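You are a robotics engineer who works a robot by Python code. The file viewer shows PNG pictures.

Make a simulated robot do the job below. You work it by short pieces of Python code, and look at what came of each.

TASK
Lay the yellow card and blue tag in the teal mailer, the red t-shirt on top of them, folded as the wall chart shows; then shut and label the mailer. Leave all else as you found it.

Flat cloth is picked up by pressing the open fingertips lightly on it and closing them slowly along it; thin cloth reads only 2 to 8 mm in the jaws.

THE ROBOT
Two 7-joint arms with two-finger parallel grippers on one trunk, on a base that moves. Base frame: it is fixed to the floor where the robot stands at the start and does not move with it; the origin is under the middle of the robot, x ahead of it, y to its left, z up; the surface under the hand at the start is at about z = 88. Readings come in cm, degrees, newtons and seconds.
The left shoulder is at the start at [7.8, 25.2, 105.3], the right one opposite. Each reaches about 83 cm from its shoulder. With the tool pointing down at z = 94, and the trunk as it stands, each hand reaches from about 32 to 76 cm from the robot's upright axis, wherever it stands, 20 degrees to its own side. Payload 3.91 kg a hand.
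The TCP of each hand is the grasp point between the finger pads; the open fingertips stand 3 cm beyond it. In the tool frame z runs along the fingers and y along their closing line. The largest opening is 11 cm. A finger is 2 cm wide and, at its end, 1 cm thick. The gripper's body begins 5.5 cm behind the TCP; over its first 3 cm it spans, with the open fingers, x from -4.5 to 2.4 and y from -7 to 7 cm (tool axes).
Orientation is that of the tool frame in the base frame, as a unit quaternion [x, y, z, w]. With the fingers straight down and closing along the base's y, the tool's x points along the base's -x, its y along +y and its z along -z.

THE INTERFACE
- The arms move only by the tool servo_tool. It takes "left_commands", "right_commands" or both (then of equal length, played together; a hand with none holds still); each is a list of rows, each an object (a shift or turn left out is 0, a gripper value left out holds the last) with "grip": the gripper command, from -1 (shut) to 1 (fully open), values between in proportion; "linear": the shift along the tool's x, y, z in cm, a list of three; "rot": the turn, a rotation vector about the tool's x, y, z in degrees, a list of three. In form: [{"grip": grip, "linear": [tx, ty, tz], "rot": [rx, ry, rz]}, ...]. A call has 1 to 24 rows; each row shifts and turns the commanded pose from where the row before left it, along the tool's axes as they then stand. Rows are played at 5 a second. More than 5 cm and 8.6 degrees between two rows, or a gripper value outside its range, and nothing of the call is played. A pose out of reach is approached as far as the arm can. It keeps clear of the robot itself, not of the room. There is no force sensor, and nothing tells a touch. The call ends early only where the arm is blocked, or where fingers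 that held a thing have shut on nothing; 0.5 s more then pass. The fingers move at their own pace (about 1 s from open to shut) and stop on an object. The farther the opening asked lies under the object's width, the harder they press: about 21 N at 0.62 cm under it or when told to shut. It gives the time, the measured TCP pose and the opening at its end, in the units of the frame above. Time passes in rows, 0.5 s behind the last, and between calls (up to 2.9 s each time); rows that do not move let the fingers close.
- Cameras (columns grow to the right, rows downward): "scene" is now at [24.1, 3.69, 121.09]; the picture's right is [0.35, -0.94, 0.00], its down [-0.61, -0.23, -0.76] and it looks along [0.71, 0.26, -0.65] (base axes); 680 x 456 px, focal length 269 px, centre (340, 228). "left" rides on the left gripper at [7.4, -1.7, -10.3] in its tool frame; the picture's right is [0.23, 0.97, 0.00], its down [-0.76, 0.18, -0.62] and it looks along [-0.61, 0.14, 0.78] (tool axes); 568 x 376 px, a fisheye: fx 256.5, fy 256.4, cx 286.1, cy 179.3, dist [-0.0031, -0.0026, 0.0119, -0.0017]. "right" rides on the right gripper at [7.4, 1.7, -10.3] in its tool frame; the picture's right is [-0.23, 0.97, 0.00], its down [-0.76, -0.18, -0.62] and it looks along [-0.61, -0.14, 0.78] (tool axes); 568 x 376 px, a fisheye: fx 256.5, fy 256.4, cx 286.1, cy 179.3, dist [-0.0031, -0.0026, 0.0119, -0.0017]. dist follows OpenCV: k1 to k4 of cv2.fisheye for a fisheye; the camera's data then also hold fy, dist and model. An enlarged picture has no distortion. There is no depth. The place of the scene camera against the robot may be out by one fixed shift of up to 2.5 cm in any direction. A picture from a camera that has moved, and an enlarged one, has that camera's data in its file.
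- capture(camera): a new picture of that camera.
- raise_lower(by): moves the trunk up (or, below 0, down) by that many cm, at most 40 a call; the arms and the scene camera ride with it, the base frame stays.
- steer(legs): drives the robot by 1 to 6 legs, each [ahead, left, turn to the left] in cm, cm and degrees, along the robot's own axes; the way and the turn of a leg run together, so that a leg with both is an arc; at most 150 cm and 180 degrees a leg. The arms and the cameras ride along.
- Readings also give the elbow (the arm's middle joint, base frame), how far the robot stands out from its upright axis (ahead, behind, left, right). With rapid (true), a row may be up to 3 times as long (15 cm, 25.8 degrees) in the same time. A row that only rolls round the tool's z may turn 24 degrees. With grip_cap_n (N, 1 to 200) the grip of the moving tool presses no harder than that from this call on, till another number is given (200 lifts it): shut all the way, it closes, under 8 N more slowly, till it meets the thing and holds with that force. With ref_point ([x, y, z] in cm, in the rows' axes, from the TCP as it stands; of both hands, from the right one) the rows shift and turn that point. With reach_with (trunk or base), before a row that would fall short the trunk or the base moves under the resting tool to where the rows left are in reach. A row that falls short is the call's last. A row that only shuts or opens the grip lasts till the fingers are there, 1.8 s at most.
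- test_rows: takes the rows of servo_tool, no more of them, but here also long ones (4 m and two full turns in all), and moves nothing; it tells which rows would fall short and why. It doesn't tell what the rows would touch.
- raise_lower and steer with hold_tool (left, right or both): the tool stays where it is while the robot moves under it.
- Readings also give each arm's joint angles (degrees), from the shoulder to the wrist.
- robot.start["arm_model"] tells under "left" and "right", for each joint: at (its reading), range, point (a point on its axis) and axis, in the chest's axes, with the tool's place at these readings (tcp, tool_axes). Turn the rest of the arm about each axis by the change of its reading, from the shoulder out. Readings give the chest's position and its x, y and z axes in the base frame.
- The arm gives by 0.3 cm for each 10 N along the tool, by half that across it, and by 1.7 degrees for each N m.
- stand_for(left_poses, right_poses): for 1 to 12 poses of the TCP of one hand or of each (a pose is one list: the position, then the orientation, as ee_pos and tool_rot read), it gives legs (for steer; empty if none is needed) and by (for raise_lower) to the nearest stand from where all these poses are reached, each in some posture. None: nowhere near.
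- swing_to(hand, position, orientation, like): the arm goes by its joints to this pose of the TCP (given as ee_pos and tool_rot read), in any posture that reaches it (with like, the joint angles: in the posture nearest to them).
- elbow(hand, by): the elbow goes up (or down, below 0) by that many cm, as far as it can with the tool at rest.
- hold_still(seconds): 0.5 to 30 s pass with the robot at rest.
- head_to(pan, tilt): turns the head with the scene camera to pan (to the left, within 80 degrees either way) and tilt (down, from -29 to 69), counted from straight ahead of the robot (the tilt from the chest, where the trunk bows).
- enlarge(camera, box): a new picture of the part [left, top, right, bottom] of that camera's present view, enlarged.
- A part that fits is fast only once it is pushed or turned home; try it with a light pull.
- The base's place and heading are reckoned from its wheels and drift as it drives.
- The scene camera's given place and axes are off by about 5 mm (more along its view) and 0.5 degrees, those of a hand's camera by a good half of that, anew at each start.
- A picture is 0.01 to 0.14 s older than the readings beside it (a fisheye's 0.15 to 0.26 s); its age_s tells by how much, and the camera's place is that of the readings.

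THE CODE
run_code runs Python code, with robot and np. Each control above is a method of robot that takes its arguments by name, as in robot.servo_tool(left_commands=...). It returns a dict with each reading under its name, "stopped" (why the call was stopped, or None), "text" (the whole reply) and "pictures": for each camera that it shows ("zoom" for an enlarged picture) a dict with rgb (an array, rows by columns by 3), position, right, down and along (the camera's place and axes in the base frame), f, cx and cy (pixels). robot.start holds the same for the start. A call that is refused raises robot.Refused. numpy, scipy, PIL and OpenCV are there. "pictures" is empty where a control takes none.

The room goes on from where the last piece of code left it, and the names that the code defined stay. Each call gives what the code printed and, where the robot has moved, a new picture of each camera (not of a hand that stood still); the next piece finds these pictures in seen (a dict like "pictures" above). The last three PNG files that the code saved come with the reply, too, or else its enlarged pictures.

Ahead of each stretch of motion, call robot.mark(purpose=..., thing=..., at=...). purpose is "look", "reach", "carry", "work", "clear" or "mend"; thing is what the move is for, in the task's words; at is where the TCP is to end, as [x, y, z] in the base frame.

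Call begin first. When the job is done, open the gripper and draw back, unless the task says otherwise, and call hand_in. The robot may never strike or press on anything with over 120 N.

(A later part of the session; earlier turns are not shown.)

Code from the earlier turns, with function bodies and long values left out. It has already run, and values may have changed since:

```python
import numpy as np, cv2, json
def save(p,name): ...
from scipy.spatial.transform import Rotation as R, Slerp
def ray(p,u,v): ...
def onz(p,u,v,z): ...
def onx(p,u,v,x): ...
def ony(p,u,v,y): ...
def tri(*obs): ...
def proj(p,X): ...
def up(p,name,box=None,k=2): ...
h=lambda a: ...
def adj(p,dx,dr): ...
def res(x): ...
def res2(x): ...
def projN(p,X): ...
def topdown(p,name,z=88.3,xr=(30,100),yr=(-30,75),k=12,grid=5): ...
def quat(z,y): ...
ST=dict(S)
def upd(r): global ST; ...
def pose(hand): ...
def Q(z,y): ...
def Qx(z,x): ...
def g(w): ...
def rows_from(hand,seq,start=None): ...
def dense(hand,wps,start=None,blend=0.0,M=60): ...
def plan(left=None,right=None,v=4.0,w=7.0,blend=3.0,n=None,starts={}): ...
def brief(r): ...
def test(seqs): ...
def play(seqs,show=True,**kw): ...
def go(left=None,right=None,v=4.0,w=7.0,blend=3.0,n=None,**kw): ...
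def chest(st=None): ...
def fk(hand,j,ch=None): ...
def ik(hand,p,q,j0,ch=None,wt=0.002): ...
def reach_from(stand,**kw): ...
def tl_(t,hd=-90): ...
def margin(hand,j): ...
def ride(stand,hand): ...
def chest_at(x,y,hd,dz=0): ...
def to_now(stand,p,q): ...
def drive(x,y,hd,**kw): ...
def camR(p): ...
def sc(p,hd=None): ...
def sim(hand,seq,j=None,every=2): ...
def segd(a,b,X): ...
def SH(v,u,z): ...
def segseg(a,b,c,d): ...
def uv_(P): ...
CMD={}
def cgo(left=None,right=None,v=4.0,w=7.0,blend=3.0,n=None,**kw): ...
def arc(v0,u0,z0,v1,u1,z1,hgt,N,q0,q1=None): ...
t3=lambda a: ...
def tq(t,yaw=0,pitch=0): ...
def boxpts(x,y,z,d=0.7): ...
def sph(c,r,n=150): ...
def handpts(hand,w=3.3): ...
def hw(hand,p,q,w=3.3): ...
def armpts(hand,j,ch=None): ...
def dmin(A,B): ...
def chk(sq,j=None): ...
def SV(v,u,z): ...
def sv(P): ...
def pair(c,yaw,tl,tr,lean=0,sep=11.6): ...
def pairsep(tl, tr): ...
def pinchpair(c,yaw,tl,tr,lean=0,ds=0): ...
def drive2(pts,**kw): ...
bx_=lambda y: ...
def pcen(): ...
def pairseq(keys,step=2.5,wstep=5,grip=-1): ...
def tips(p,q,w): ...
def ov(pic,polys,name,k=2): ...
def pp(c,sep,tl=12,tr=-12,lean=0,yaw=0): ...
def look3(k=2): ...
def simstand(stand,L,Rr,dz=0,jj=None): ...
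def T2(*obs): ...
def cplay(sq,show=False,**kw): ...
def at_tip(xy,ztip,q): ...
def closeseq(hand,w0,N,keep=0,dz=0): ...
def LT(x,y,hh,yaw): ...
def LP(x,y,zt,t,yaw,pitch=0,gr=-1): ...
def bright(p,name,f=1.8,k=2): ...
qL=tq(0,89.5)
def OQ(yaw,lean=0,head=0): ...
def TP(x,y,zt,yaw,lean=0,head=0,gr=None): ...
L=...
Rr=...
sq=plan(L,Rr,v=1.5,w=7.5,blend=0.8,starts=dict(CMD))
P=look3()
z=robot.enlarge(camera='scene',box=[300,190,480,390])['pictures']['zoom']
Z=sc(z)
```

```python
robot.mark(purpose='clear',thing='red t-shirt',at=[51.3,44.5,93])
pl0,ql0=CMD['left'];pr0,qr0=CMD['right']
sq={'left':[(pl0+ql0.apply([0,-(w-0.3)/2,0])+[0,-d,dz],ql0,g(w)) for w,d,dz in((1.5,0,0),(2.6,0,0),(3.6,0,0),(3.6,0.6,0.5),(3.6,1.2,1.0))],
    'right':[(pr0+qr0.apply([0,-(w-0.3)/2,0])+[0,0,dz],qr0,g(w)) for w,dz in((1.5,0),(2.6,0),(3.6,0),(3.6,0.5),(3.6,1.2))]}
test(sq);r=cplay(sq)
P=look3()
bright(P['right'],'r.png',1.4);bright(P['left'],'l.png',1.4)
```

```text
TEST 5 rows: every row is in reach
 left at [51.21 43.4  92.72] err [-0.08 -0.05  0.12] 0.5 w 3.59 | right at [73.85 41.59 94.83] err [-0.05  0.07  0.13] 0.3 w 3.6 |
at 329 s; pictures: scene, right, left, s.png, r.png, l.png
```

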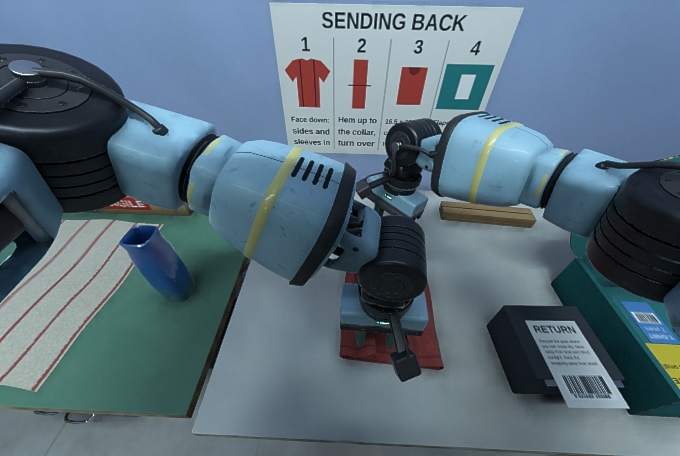

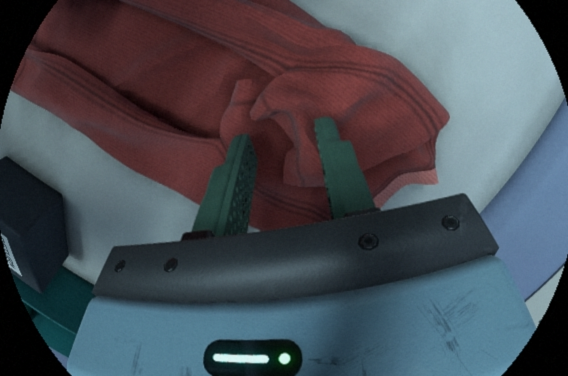

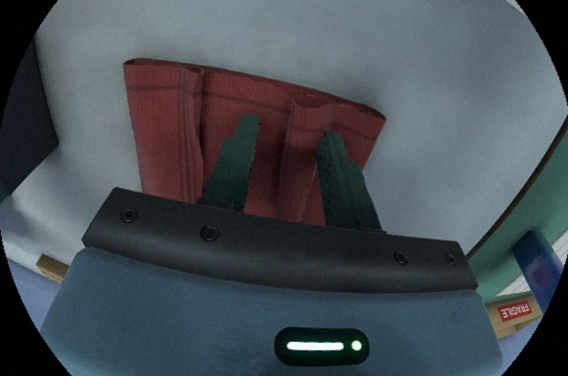

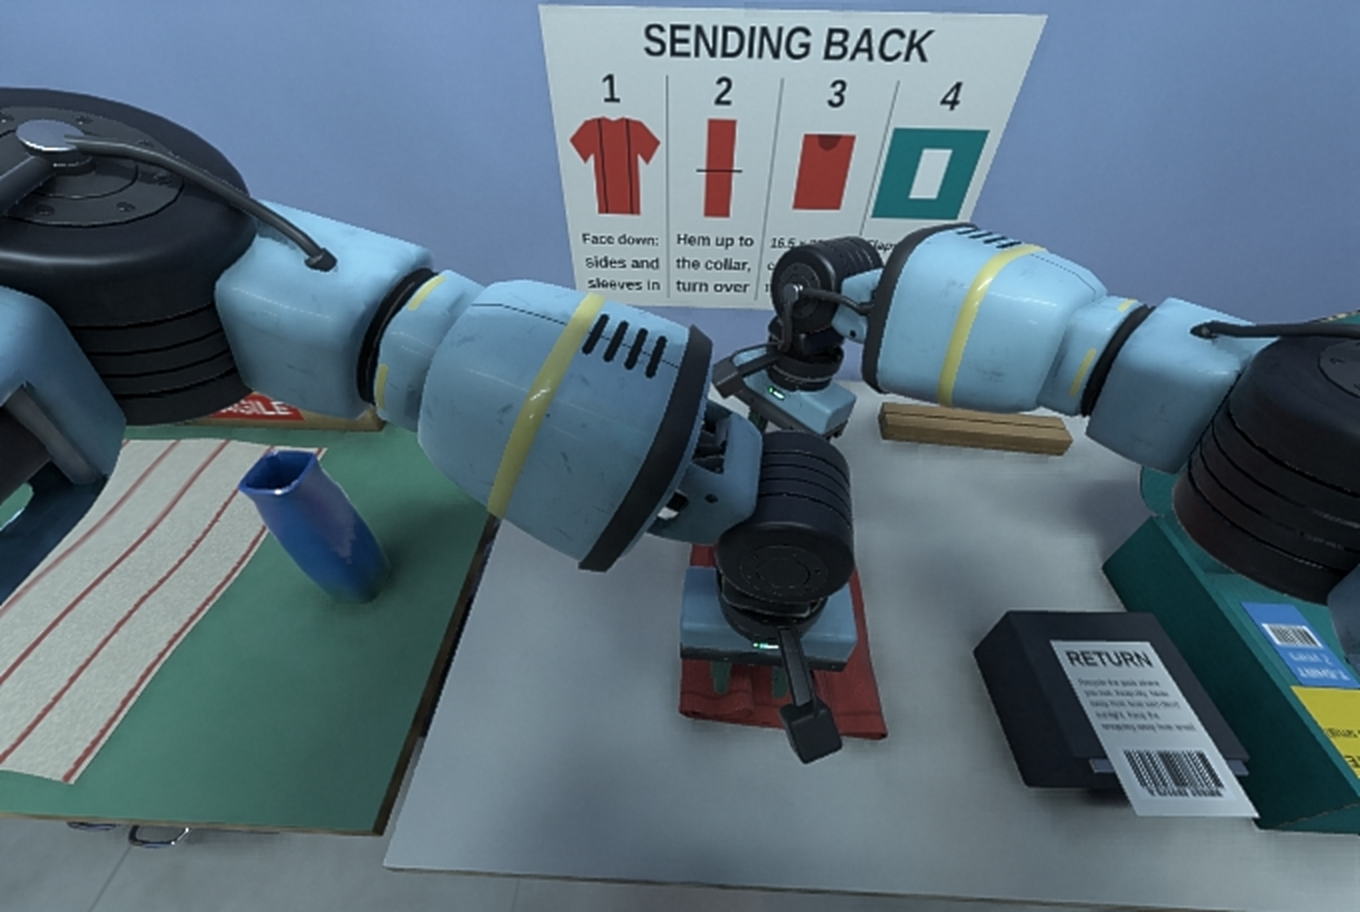

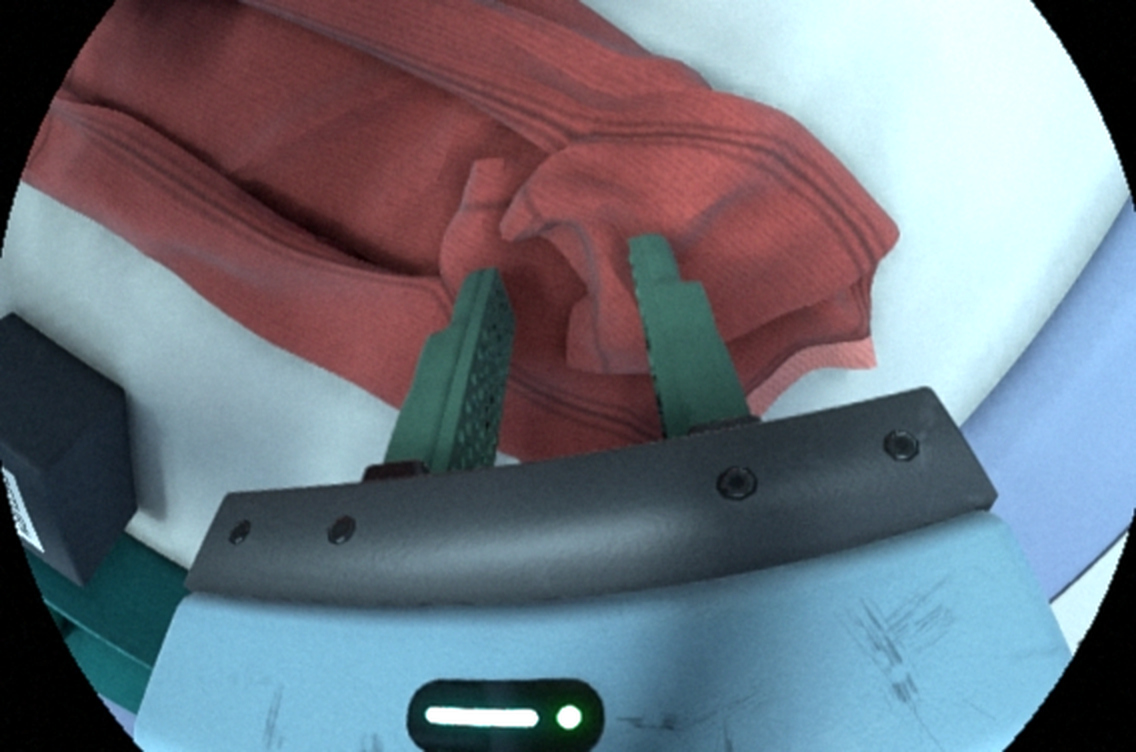

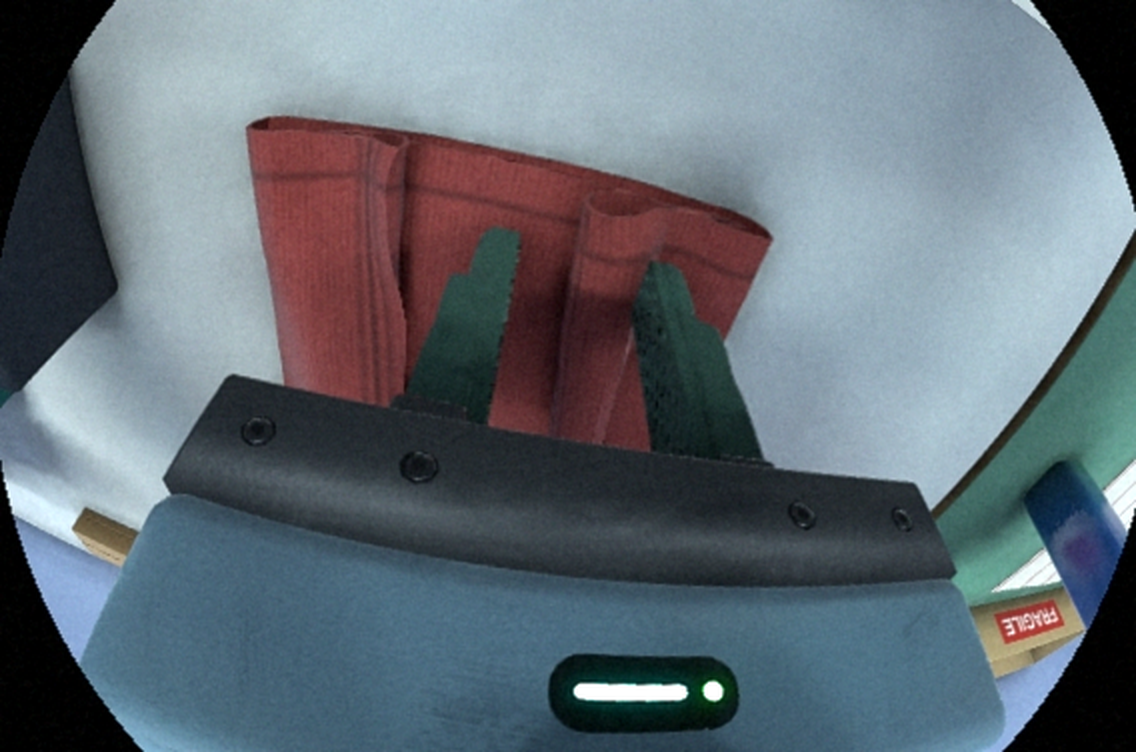

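```python
pl0,ql0=CMD['left'];pr0,qr0=CMD['right']
qL=tq(12,1);qR=tq(-12,1);gL=np.array([49.9,47.3,0]);gR=np.array([49.8,34.1,0])
L=[(pl0+[0,0,2.8],ql0,None),TP(49,49.5,93.5,60,10,90,g(3.3)),TP(49,49.5,93.5,30,14,90),(at_tip(gL,92.5,qL),qL,None)]
Rr=[(pr0+[0,0,3],qr0,None),TP(68,34,94.5,30,12,-85,g(3.3)),TP(58,31,94,14,14,-90),(at_tip(gR,92.8,qR),qR,None)]
sq=plan(L,Rr,v=3.5,w=8,blend=2,starts=dict(CMD));test(sq);chk(sq)
simstand(ST['robot x, y, heading'],sq['left'][::3],sq['right'][::3])
```

```text
TEST 14 rows: every row is in reach
clear [6.5, 8.3, 10.8, 11.6, 13.2, 13.9, 13.3, 12.9, 12.6, 11.6, 9.5, 7.3, 5.3, 4.4]
{'left': array([ 122.,   19., -112.,  117.,   90.,  -57.,    7.]), 'right': array([ 114.,   46., -105.,  129.,  -94.,   67.,   -7.])}
l [51.0, 43.0, 94.0] 0.0 elb [50.0, 72.0, 125.0] lid 25.6 vase 14.7 r [74.0, 41.0, 96.0] 0.0 elb [52.0, 20.0, 119.0] lid 9.6 vase 29.9 aa 6.5
l [50.0, 48.0, 96.0] 0.0 elb [50.0, 78.0, 126.0] lid 30.7 vase 14.7 r [70.0, 36.0, 98.0] 0.0 elb [50.0, 11.0, 120.0] lid 4.4 vase 34.1 aa 11.6
l [49.0, 50.0, 96.0] 0.0 elb [48.0, 83.0, 126.0] lid 35.2 vase 13.5 r [65.0, 32.0, 97.0] 0.0 elb [47.0, 4.0, 121.0] lid 3.2 vase 37.5 aa 13.3
l [49.0, 50.0, 96.0] 0.0 elb [48.0, 83.0, 125.0] lid 37.3 vase 12.8 r [57.0, 31.0, 97.0] 0.0 elb [43.0, -1.0, 121.0] lid 7.3 vase 38.9 aa 11.6
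l [50.0, 48.0, 96.0] 0.0 elb [49.0, 81.0, 125.0] lid 33.6 vase 13.6 r [51.0, 33.0, 96.0] 0.0 elb [44.0, -0.0, 120.0] lid 11.9 vase 36.5 aa 5.3
{'left': array([ 122.,   20., -112.,  118.,   90.,  -57.,   10.]), 'right': array([ 113.,   47., -104.,  127.,  -93.,   68.,  -12.])}
at 329 s; pictures: scene
```

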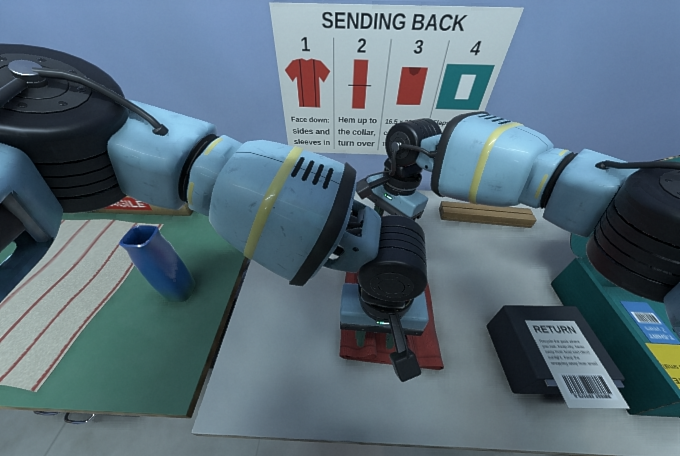

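```python
Rr=[(pr0+[0,0,3],qr0,None),TP(67.5,36.5,94.5,30,11,-85,g(3.3)),TP(58,33,94,14,13,-90),(at_tip(gR,92.8,qR),qR,None)]
sq=plan(L,Rr,v=3.5,w=8,blend=2,starts=dict(CMD));test(sq)
robot.mark(purpose='reach',thing='red t-shirt, hem corners',at=[49.9,47.9,91.3])
r=cplay(sq)
P=look3()
ov(P['left'],tips(at_tip(gL,88.4,qL),qL,3.3),'l.png');ov(P['right'],tips(at_tip(gR,88.8,qR),qR,3.3),'r.png')
z=robot.enlarge(camera='scene',box=[300,190,480,390])['pictures']['zoom'];Z=sc(z)
topdown(Z,'s.png',z=88.8,xr=(42,90),yr=(24,60),k=20)
```

```text
TEST 14 rows: every row is in reach
 left at [49.84 47.92 95.56] err [-0.05 -0.    0.13] 0.3 w 3.3 | right at [49.81 33.47 95.76] err [-0.   -0.01  0.03] 0.4 w 3.3 |
at 332 s; pictures: scene, right, left, l.png, r.png, s.png
```

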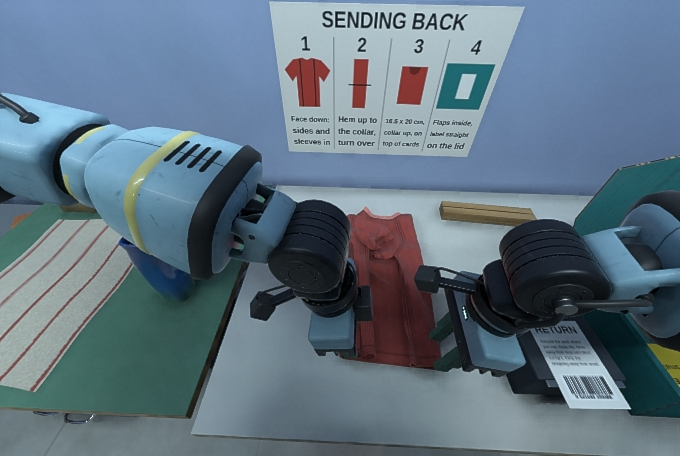

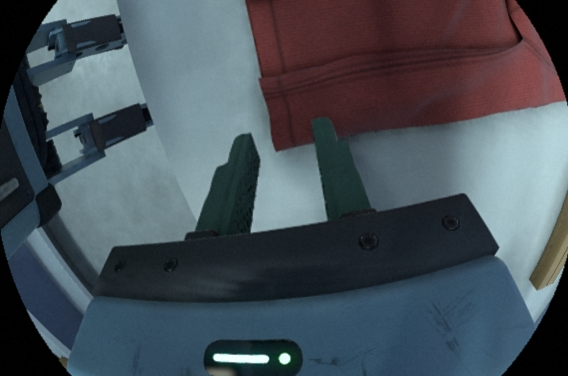

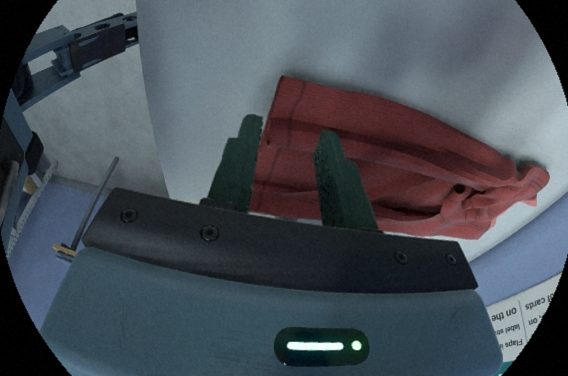

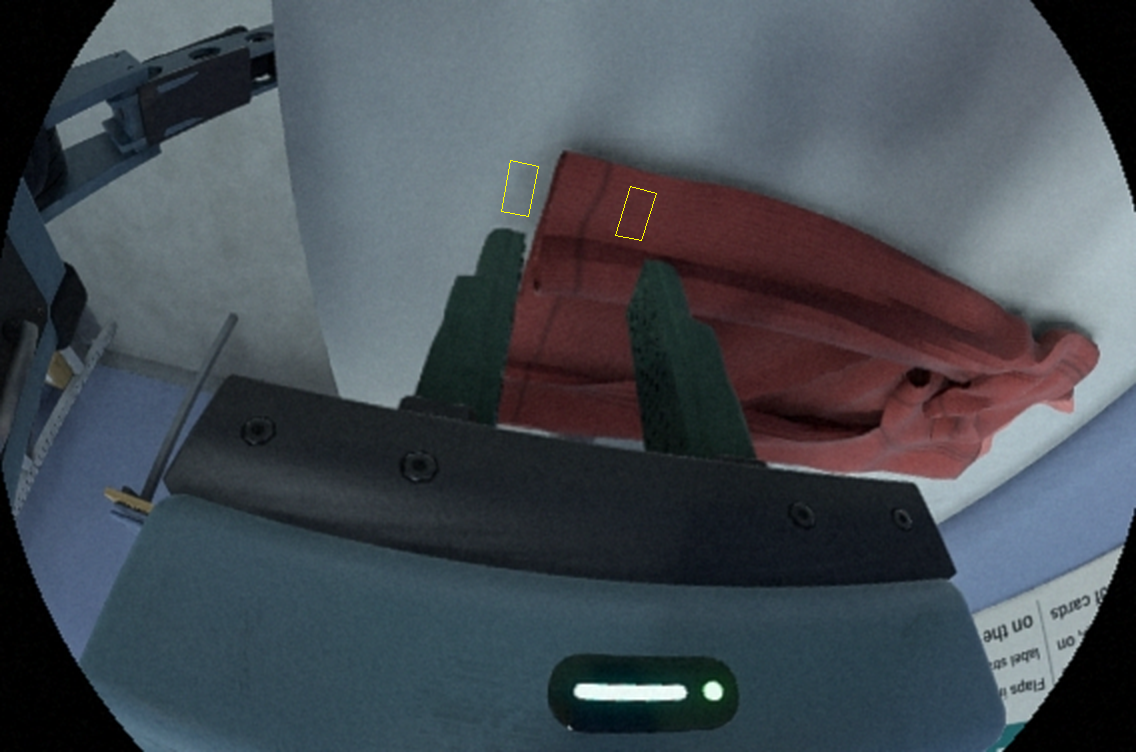

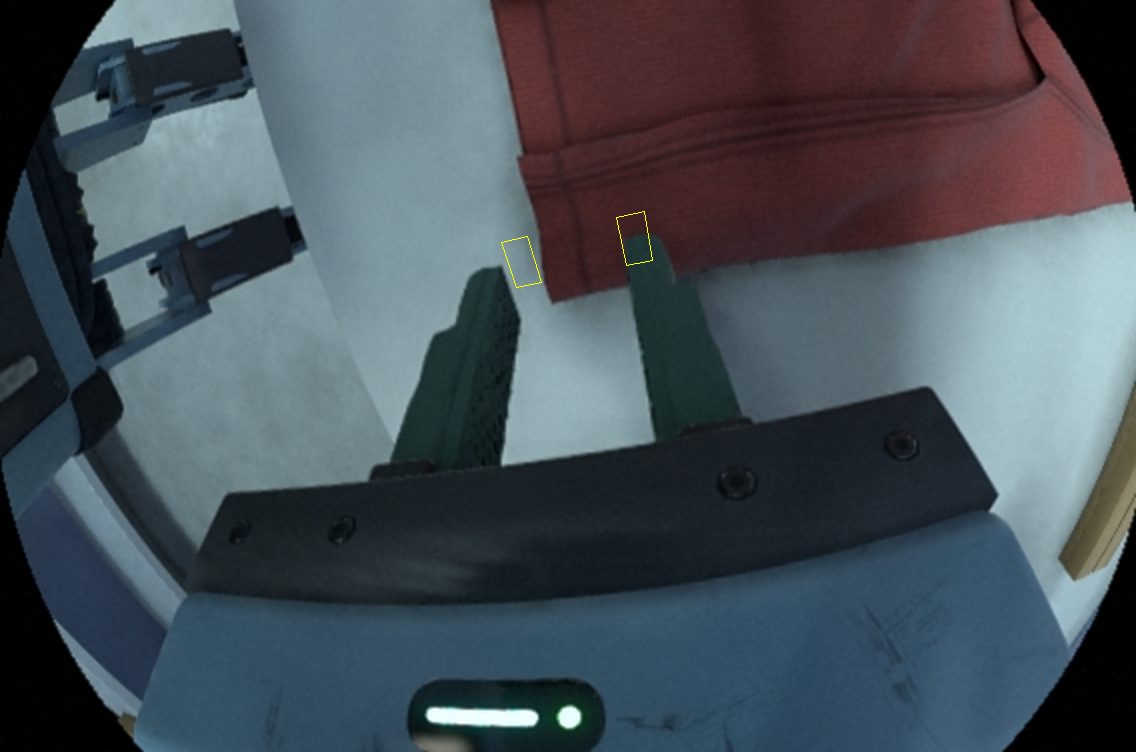

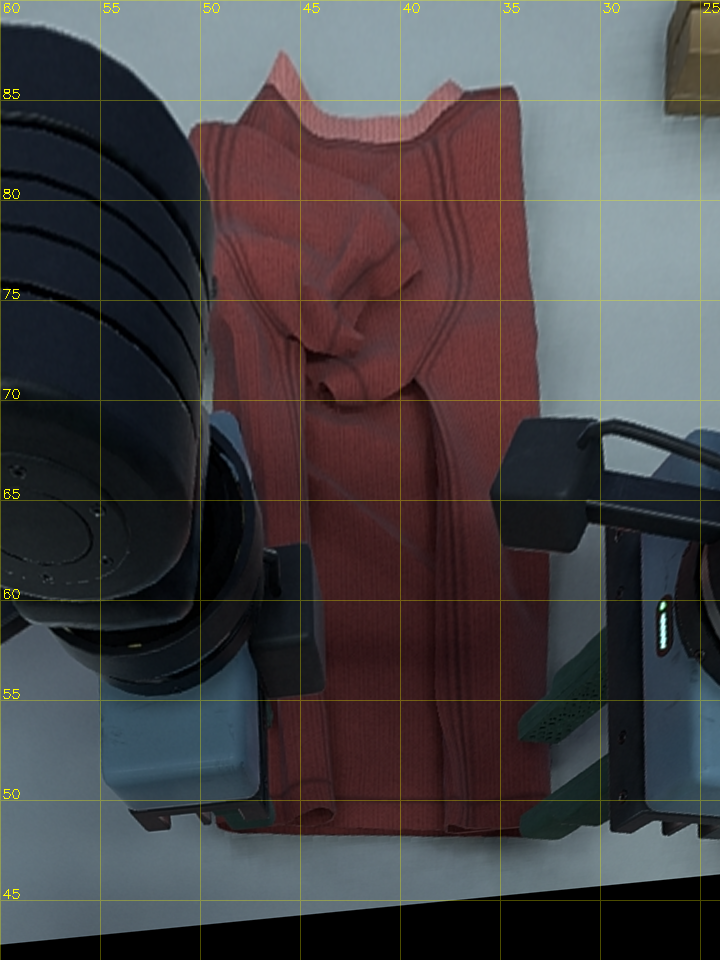

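```python
zl=robot.enlarge(camera='left',box=[420,125,568,255])['pictures']['zoom'];bright(zl,'l.png',1.4)
z2=robot.enlarge(camera='scene',box=[340,200,425,270])['pictures']['zoom'];bright(z2,'s.png',1.2);Z2=sc(z2)
print(zl['rgb'].shape,z2['rgb'].shape)
```

```text
(568, 568, 3) (456, 680, 3)
at 332 s; pictures: l.png, s.png
```

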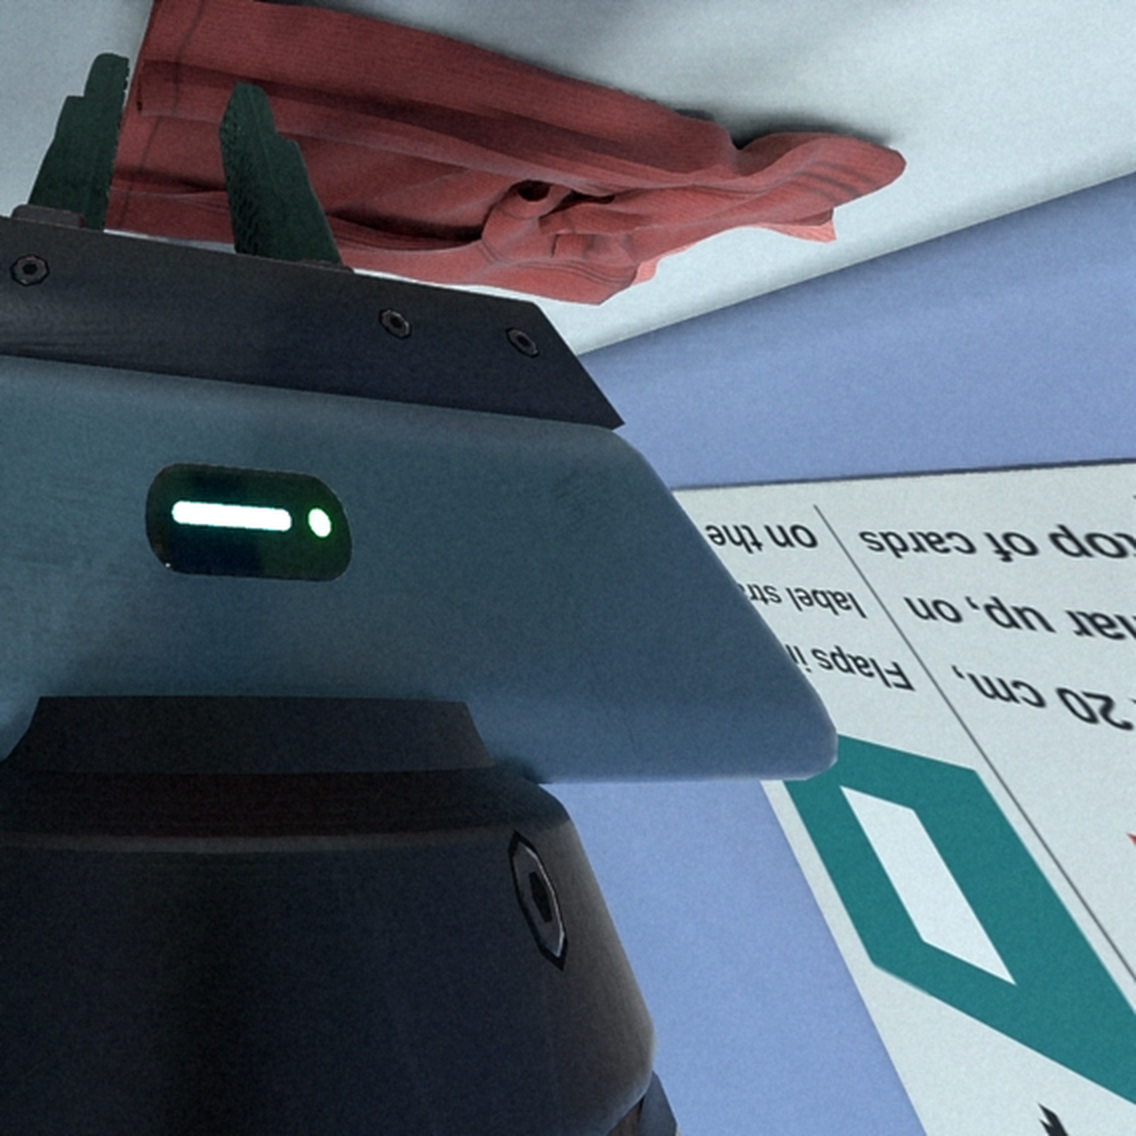

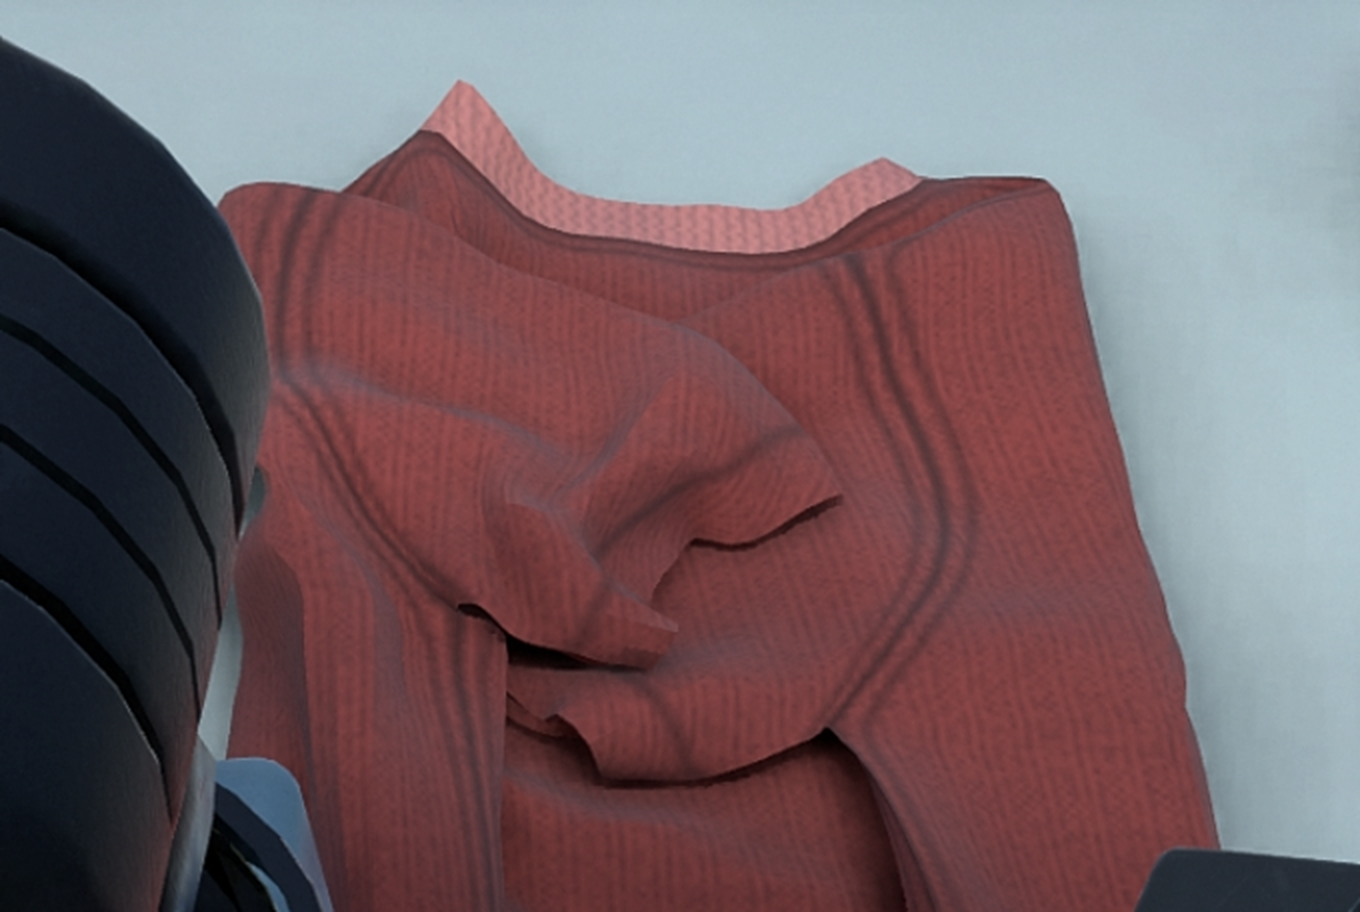

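```python
print('Lcollar',T2((Z2,(461,80)),(zl,(835,240))))
print('Lcorner',T2((Z2,(230,190)),(zl,(906,160))))
print('Rcorner',T2((Z2,(1047,180)),(zl,(600,304))))
print('Larmpit',T2((Z2,(458,605)),(zl,(552,183))))
print('Rarmpit',T2((Z2,(830,727)),(zl,(483,236))))
print('Lsleeve tip',T2((Z2,(840,497)),(zl,(560,257))))
print('Lhem nose',onz(P['left'],*h((566,152)),88.3).round(2),'Rhem nose',onz(P['right'],*h((553,302)),88.8).round(2))
```

```text
Lcollar (array([85.02, 45.89, 90.69]), [0.16, 0.16])
Lcorner (array([82.71, 50.22, 89.5 ]), [0.12, 0.12])
Rcorner (array([84.6 , 34.44, 89.54]), [0.15, 0.15])
Larmpit (array([70.51, 45.14, 90.27]), [1.17, 1.17])
Rarmpit (array([70.51, 39.36, 89.44]), [0.03, 0.03])
Lsleeve tip (array([75.82, 39.04, 89.66]), [0.13, 0.13])
Lhem nose [49.06 49.07 88.3 ] Rhem nose [48.48 32.23 88.8 ]
at 332 s; pictures: none, as the robot has not moved
```

```python
gL=np.array([50.35,47.3,0]);gR=np.array([49.9,34.1,0])
r=cgo(left=[(at_tip(gL,88.15,qL),qL,None)],right=[(at_tip(gR,88.65,qR),qR,None)],v=1.5)
```

```text
left at [50.23 47.84 91.22] err [-0.11 -0.08  0.14] 0.2 w 3.3 | right at [49.89 33.48 91.7 ] err [-0.02  0.    0.12] 0.6 w 3.3 |
at 333 s; pictures: scene, right, left
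```

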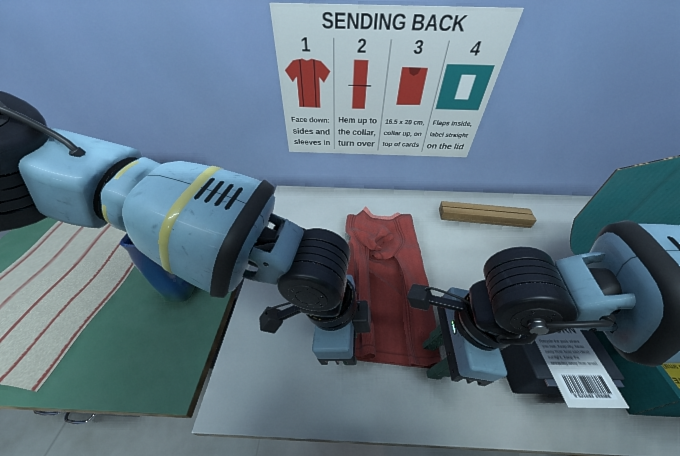

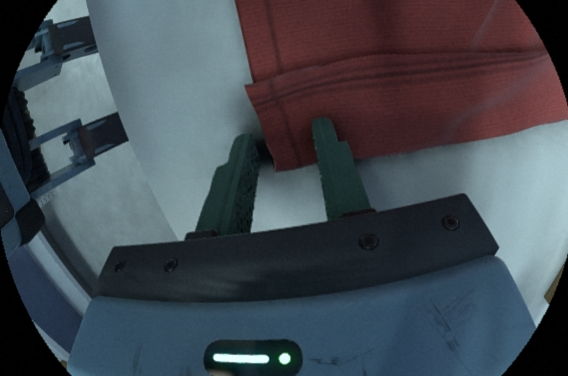

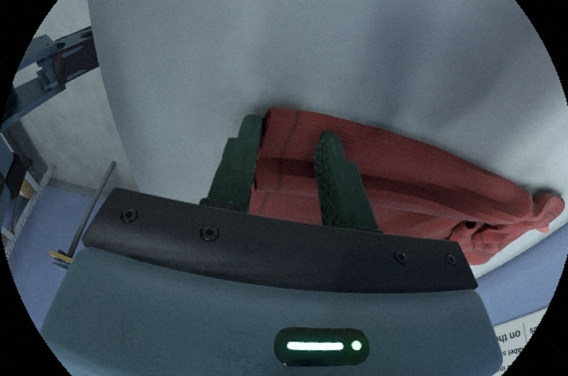

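```python
robot.mark(purpose='work',thing='red t-shirt, fold the hem up to the collar',at=[68,48,93])
sq={'left':closeseq('left',3.3,5,+1,-0.1),'right':closeseq('right',3.3,5,+1,0)}
r=cplay(sq)
pl0,ql0=CMD['left'];pr0,qr0=CMD['right']
r=cgo(left=[(pl0+[0,0,4.5],ql0,-1)],right=[(pr0+[0.4,0,4.5],qr0,-1)],v=2)
P=look3()
```

```text
left at [51.65 47.88 91.21] err [-0.14 -0.07  0.23] 0.4 w 0.49 | right at [51.34 33.54 91.7 ] err [-0.02  0.04  0.12] 0.6 w 0.37 |
 left at [51.77 47.88 95.65] err [-0.02 -0.07  0.17] 0.5 w 0.49 | right at [51.79 33.52 96.14] err [0.03 0.02 0.06] 0.6 w 0.36 |
at 336 s; pictures: scene, right, left, s.png, l.png, r.png
```

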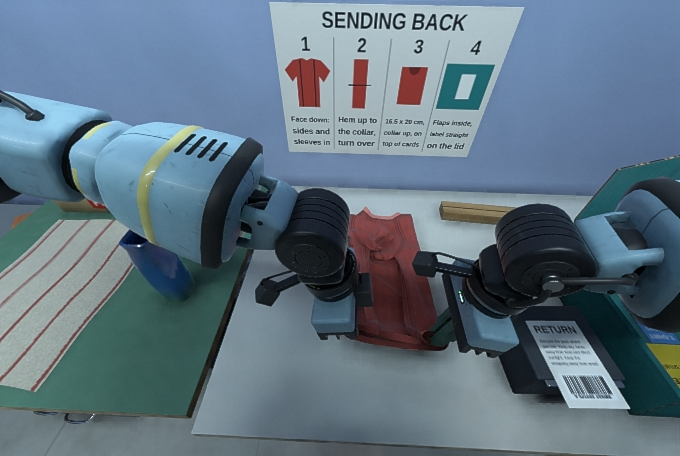

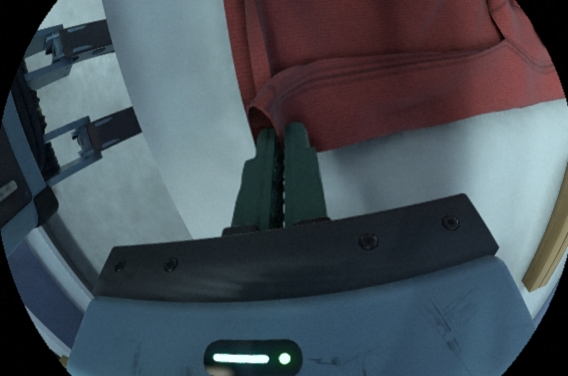

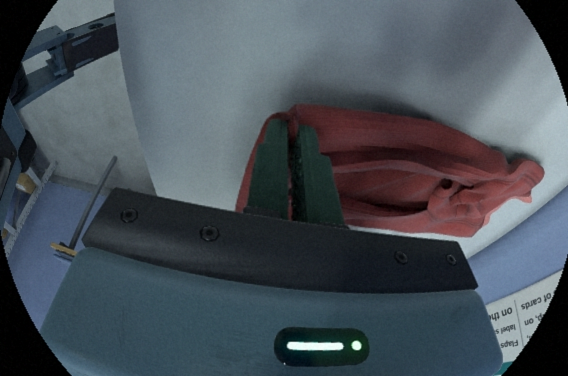

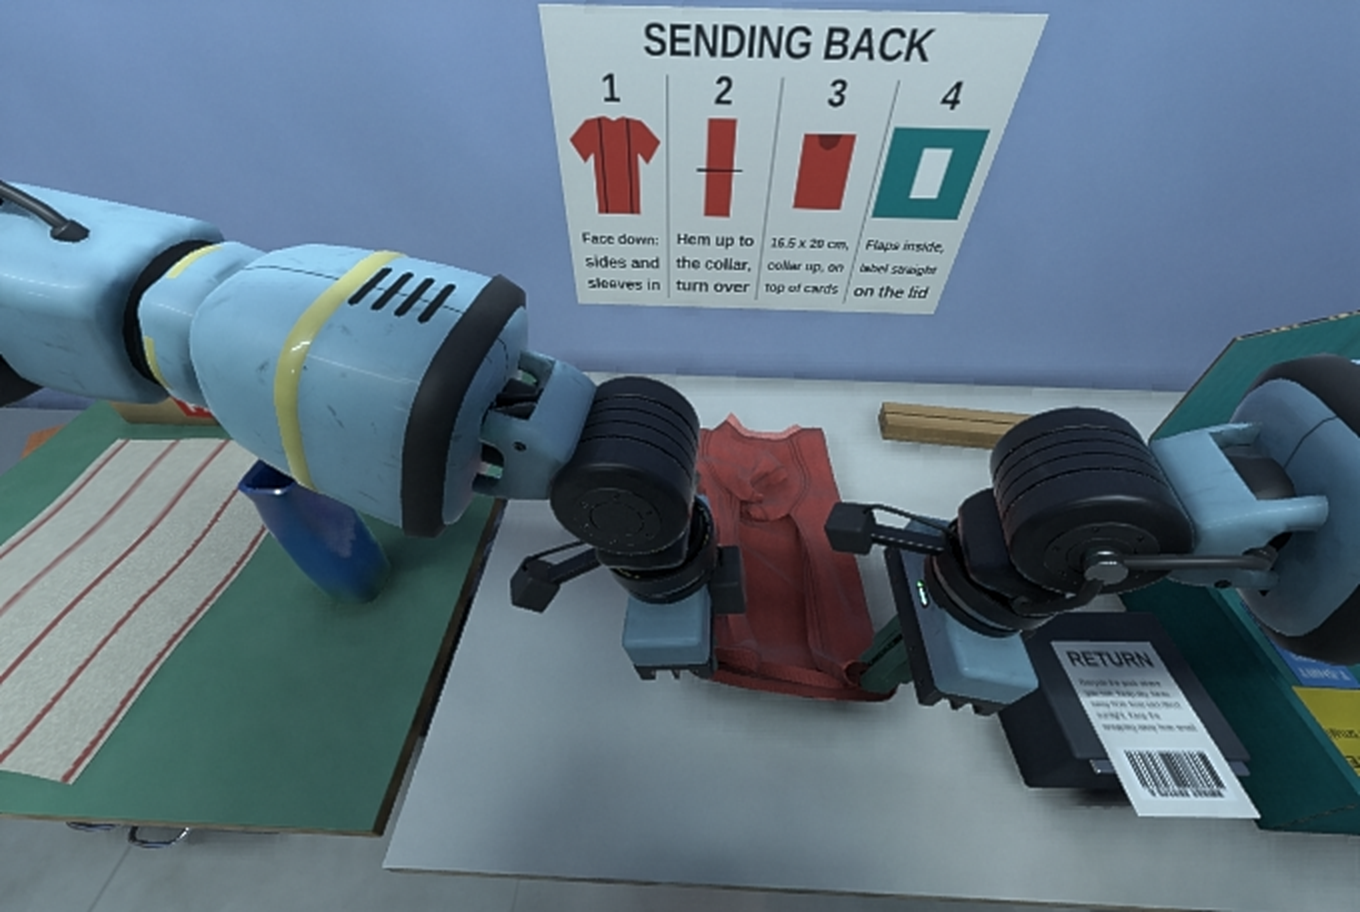

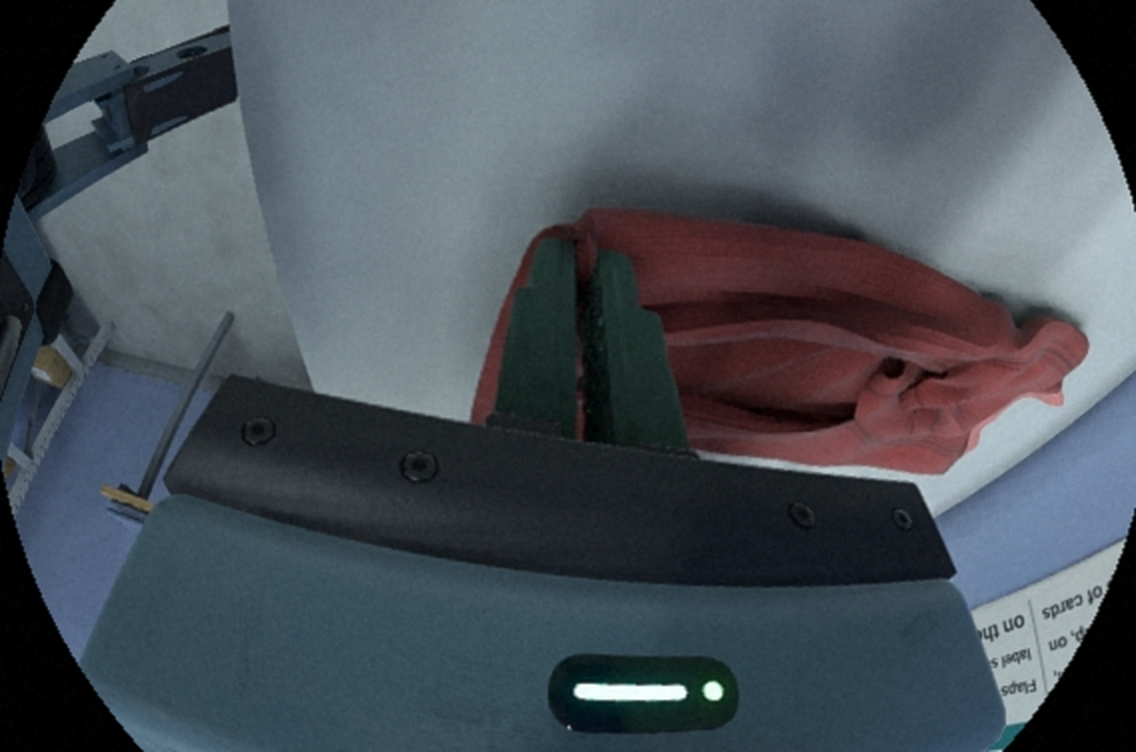

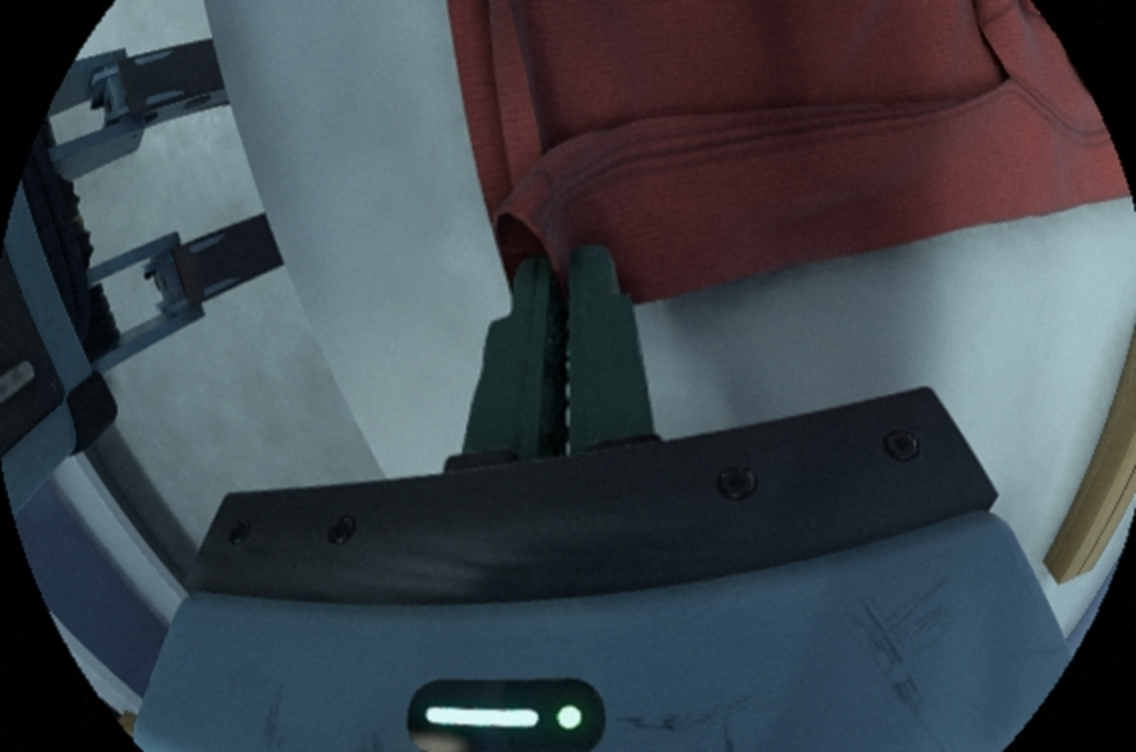

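```python
def pair(x,zt,pitch=0,y0=40.7,sep=13.2,yaw=1,t=12,gr=-1,dx=0):
    Rz=R.from_euler('z',yaw,degrees=True);o=[]
    for sg,dz in((1,-0.2),(-1,0.2)):
        q=tq(sg*t,yaw,pitch);c=np.array([x,y0,0])+Rz.apply([sg*dx,sg*sep/2,0]);o.append((at_tip(c,zt+dz,q),q,gr))
    return o
ks=[pair(51.0,98,0,sep=13.4),pair(50.8,103.3,-3,sep=13.4)]
sq=plan([k[0] for k in ks],[k[1] for k in ks],v=1.8,starts=dict(CMD));test(sq);chk(sq)
```

```text
TEST 7 rows: every row is in reach
clear [4.5, 4.5, 4.6, 4.6, 4.6, 4.6, 4.6]
{'left': array([ 130.,   22., -102.,  114.,  109.,  -67.,   -2.]), 'right': array([ 128.,   46., -100.,  124.,  -73.,   74.,  -14.])}
at 336 s; pictures: scene
```

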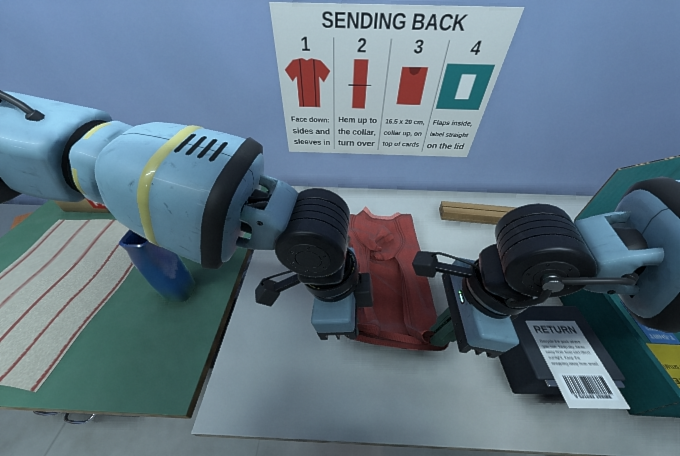

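```python
r=cplay(sq)
P=look3()
topdown(P['right'],'t.png',z=88.8,xr=(44,88),yr=(24,60),k=20)
```

```text
left at [ 50.78  47.98 106.14] err [-0.05 -0.05  0.11] 0.4 w 0.49 | right at [ 51.03  33.34 106.43] err [-0.05 -0.04 -0.  ] 0.5 w 0.36 |
at 338 s; pictures: scene, right, left, l.png, r.png, t.png
```

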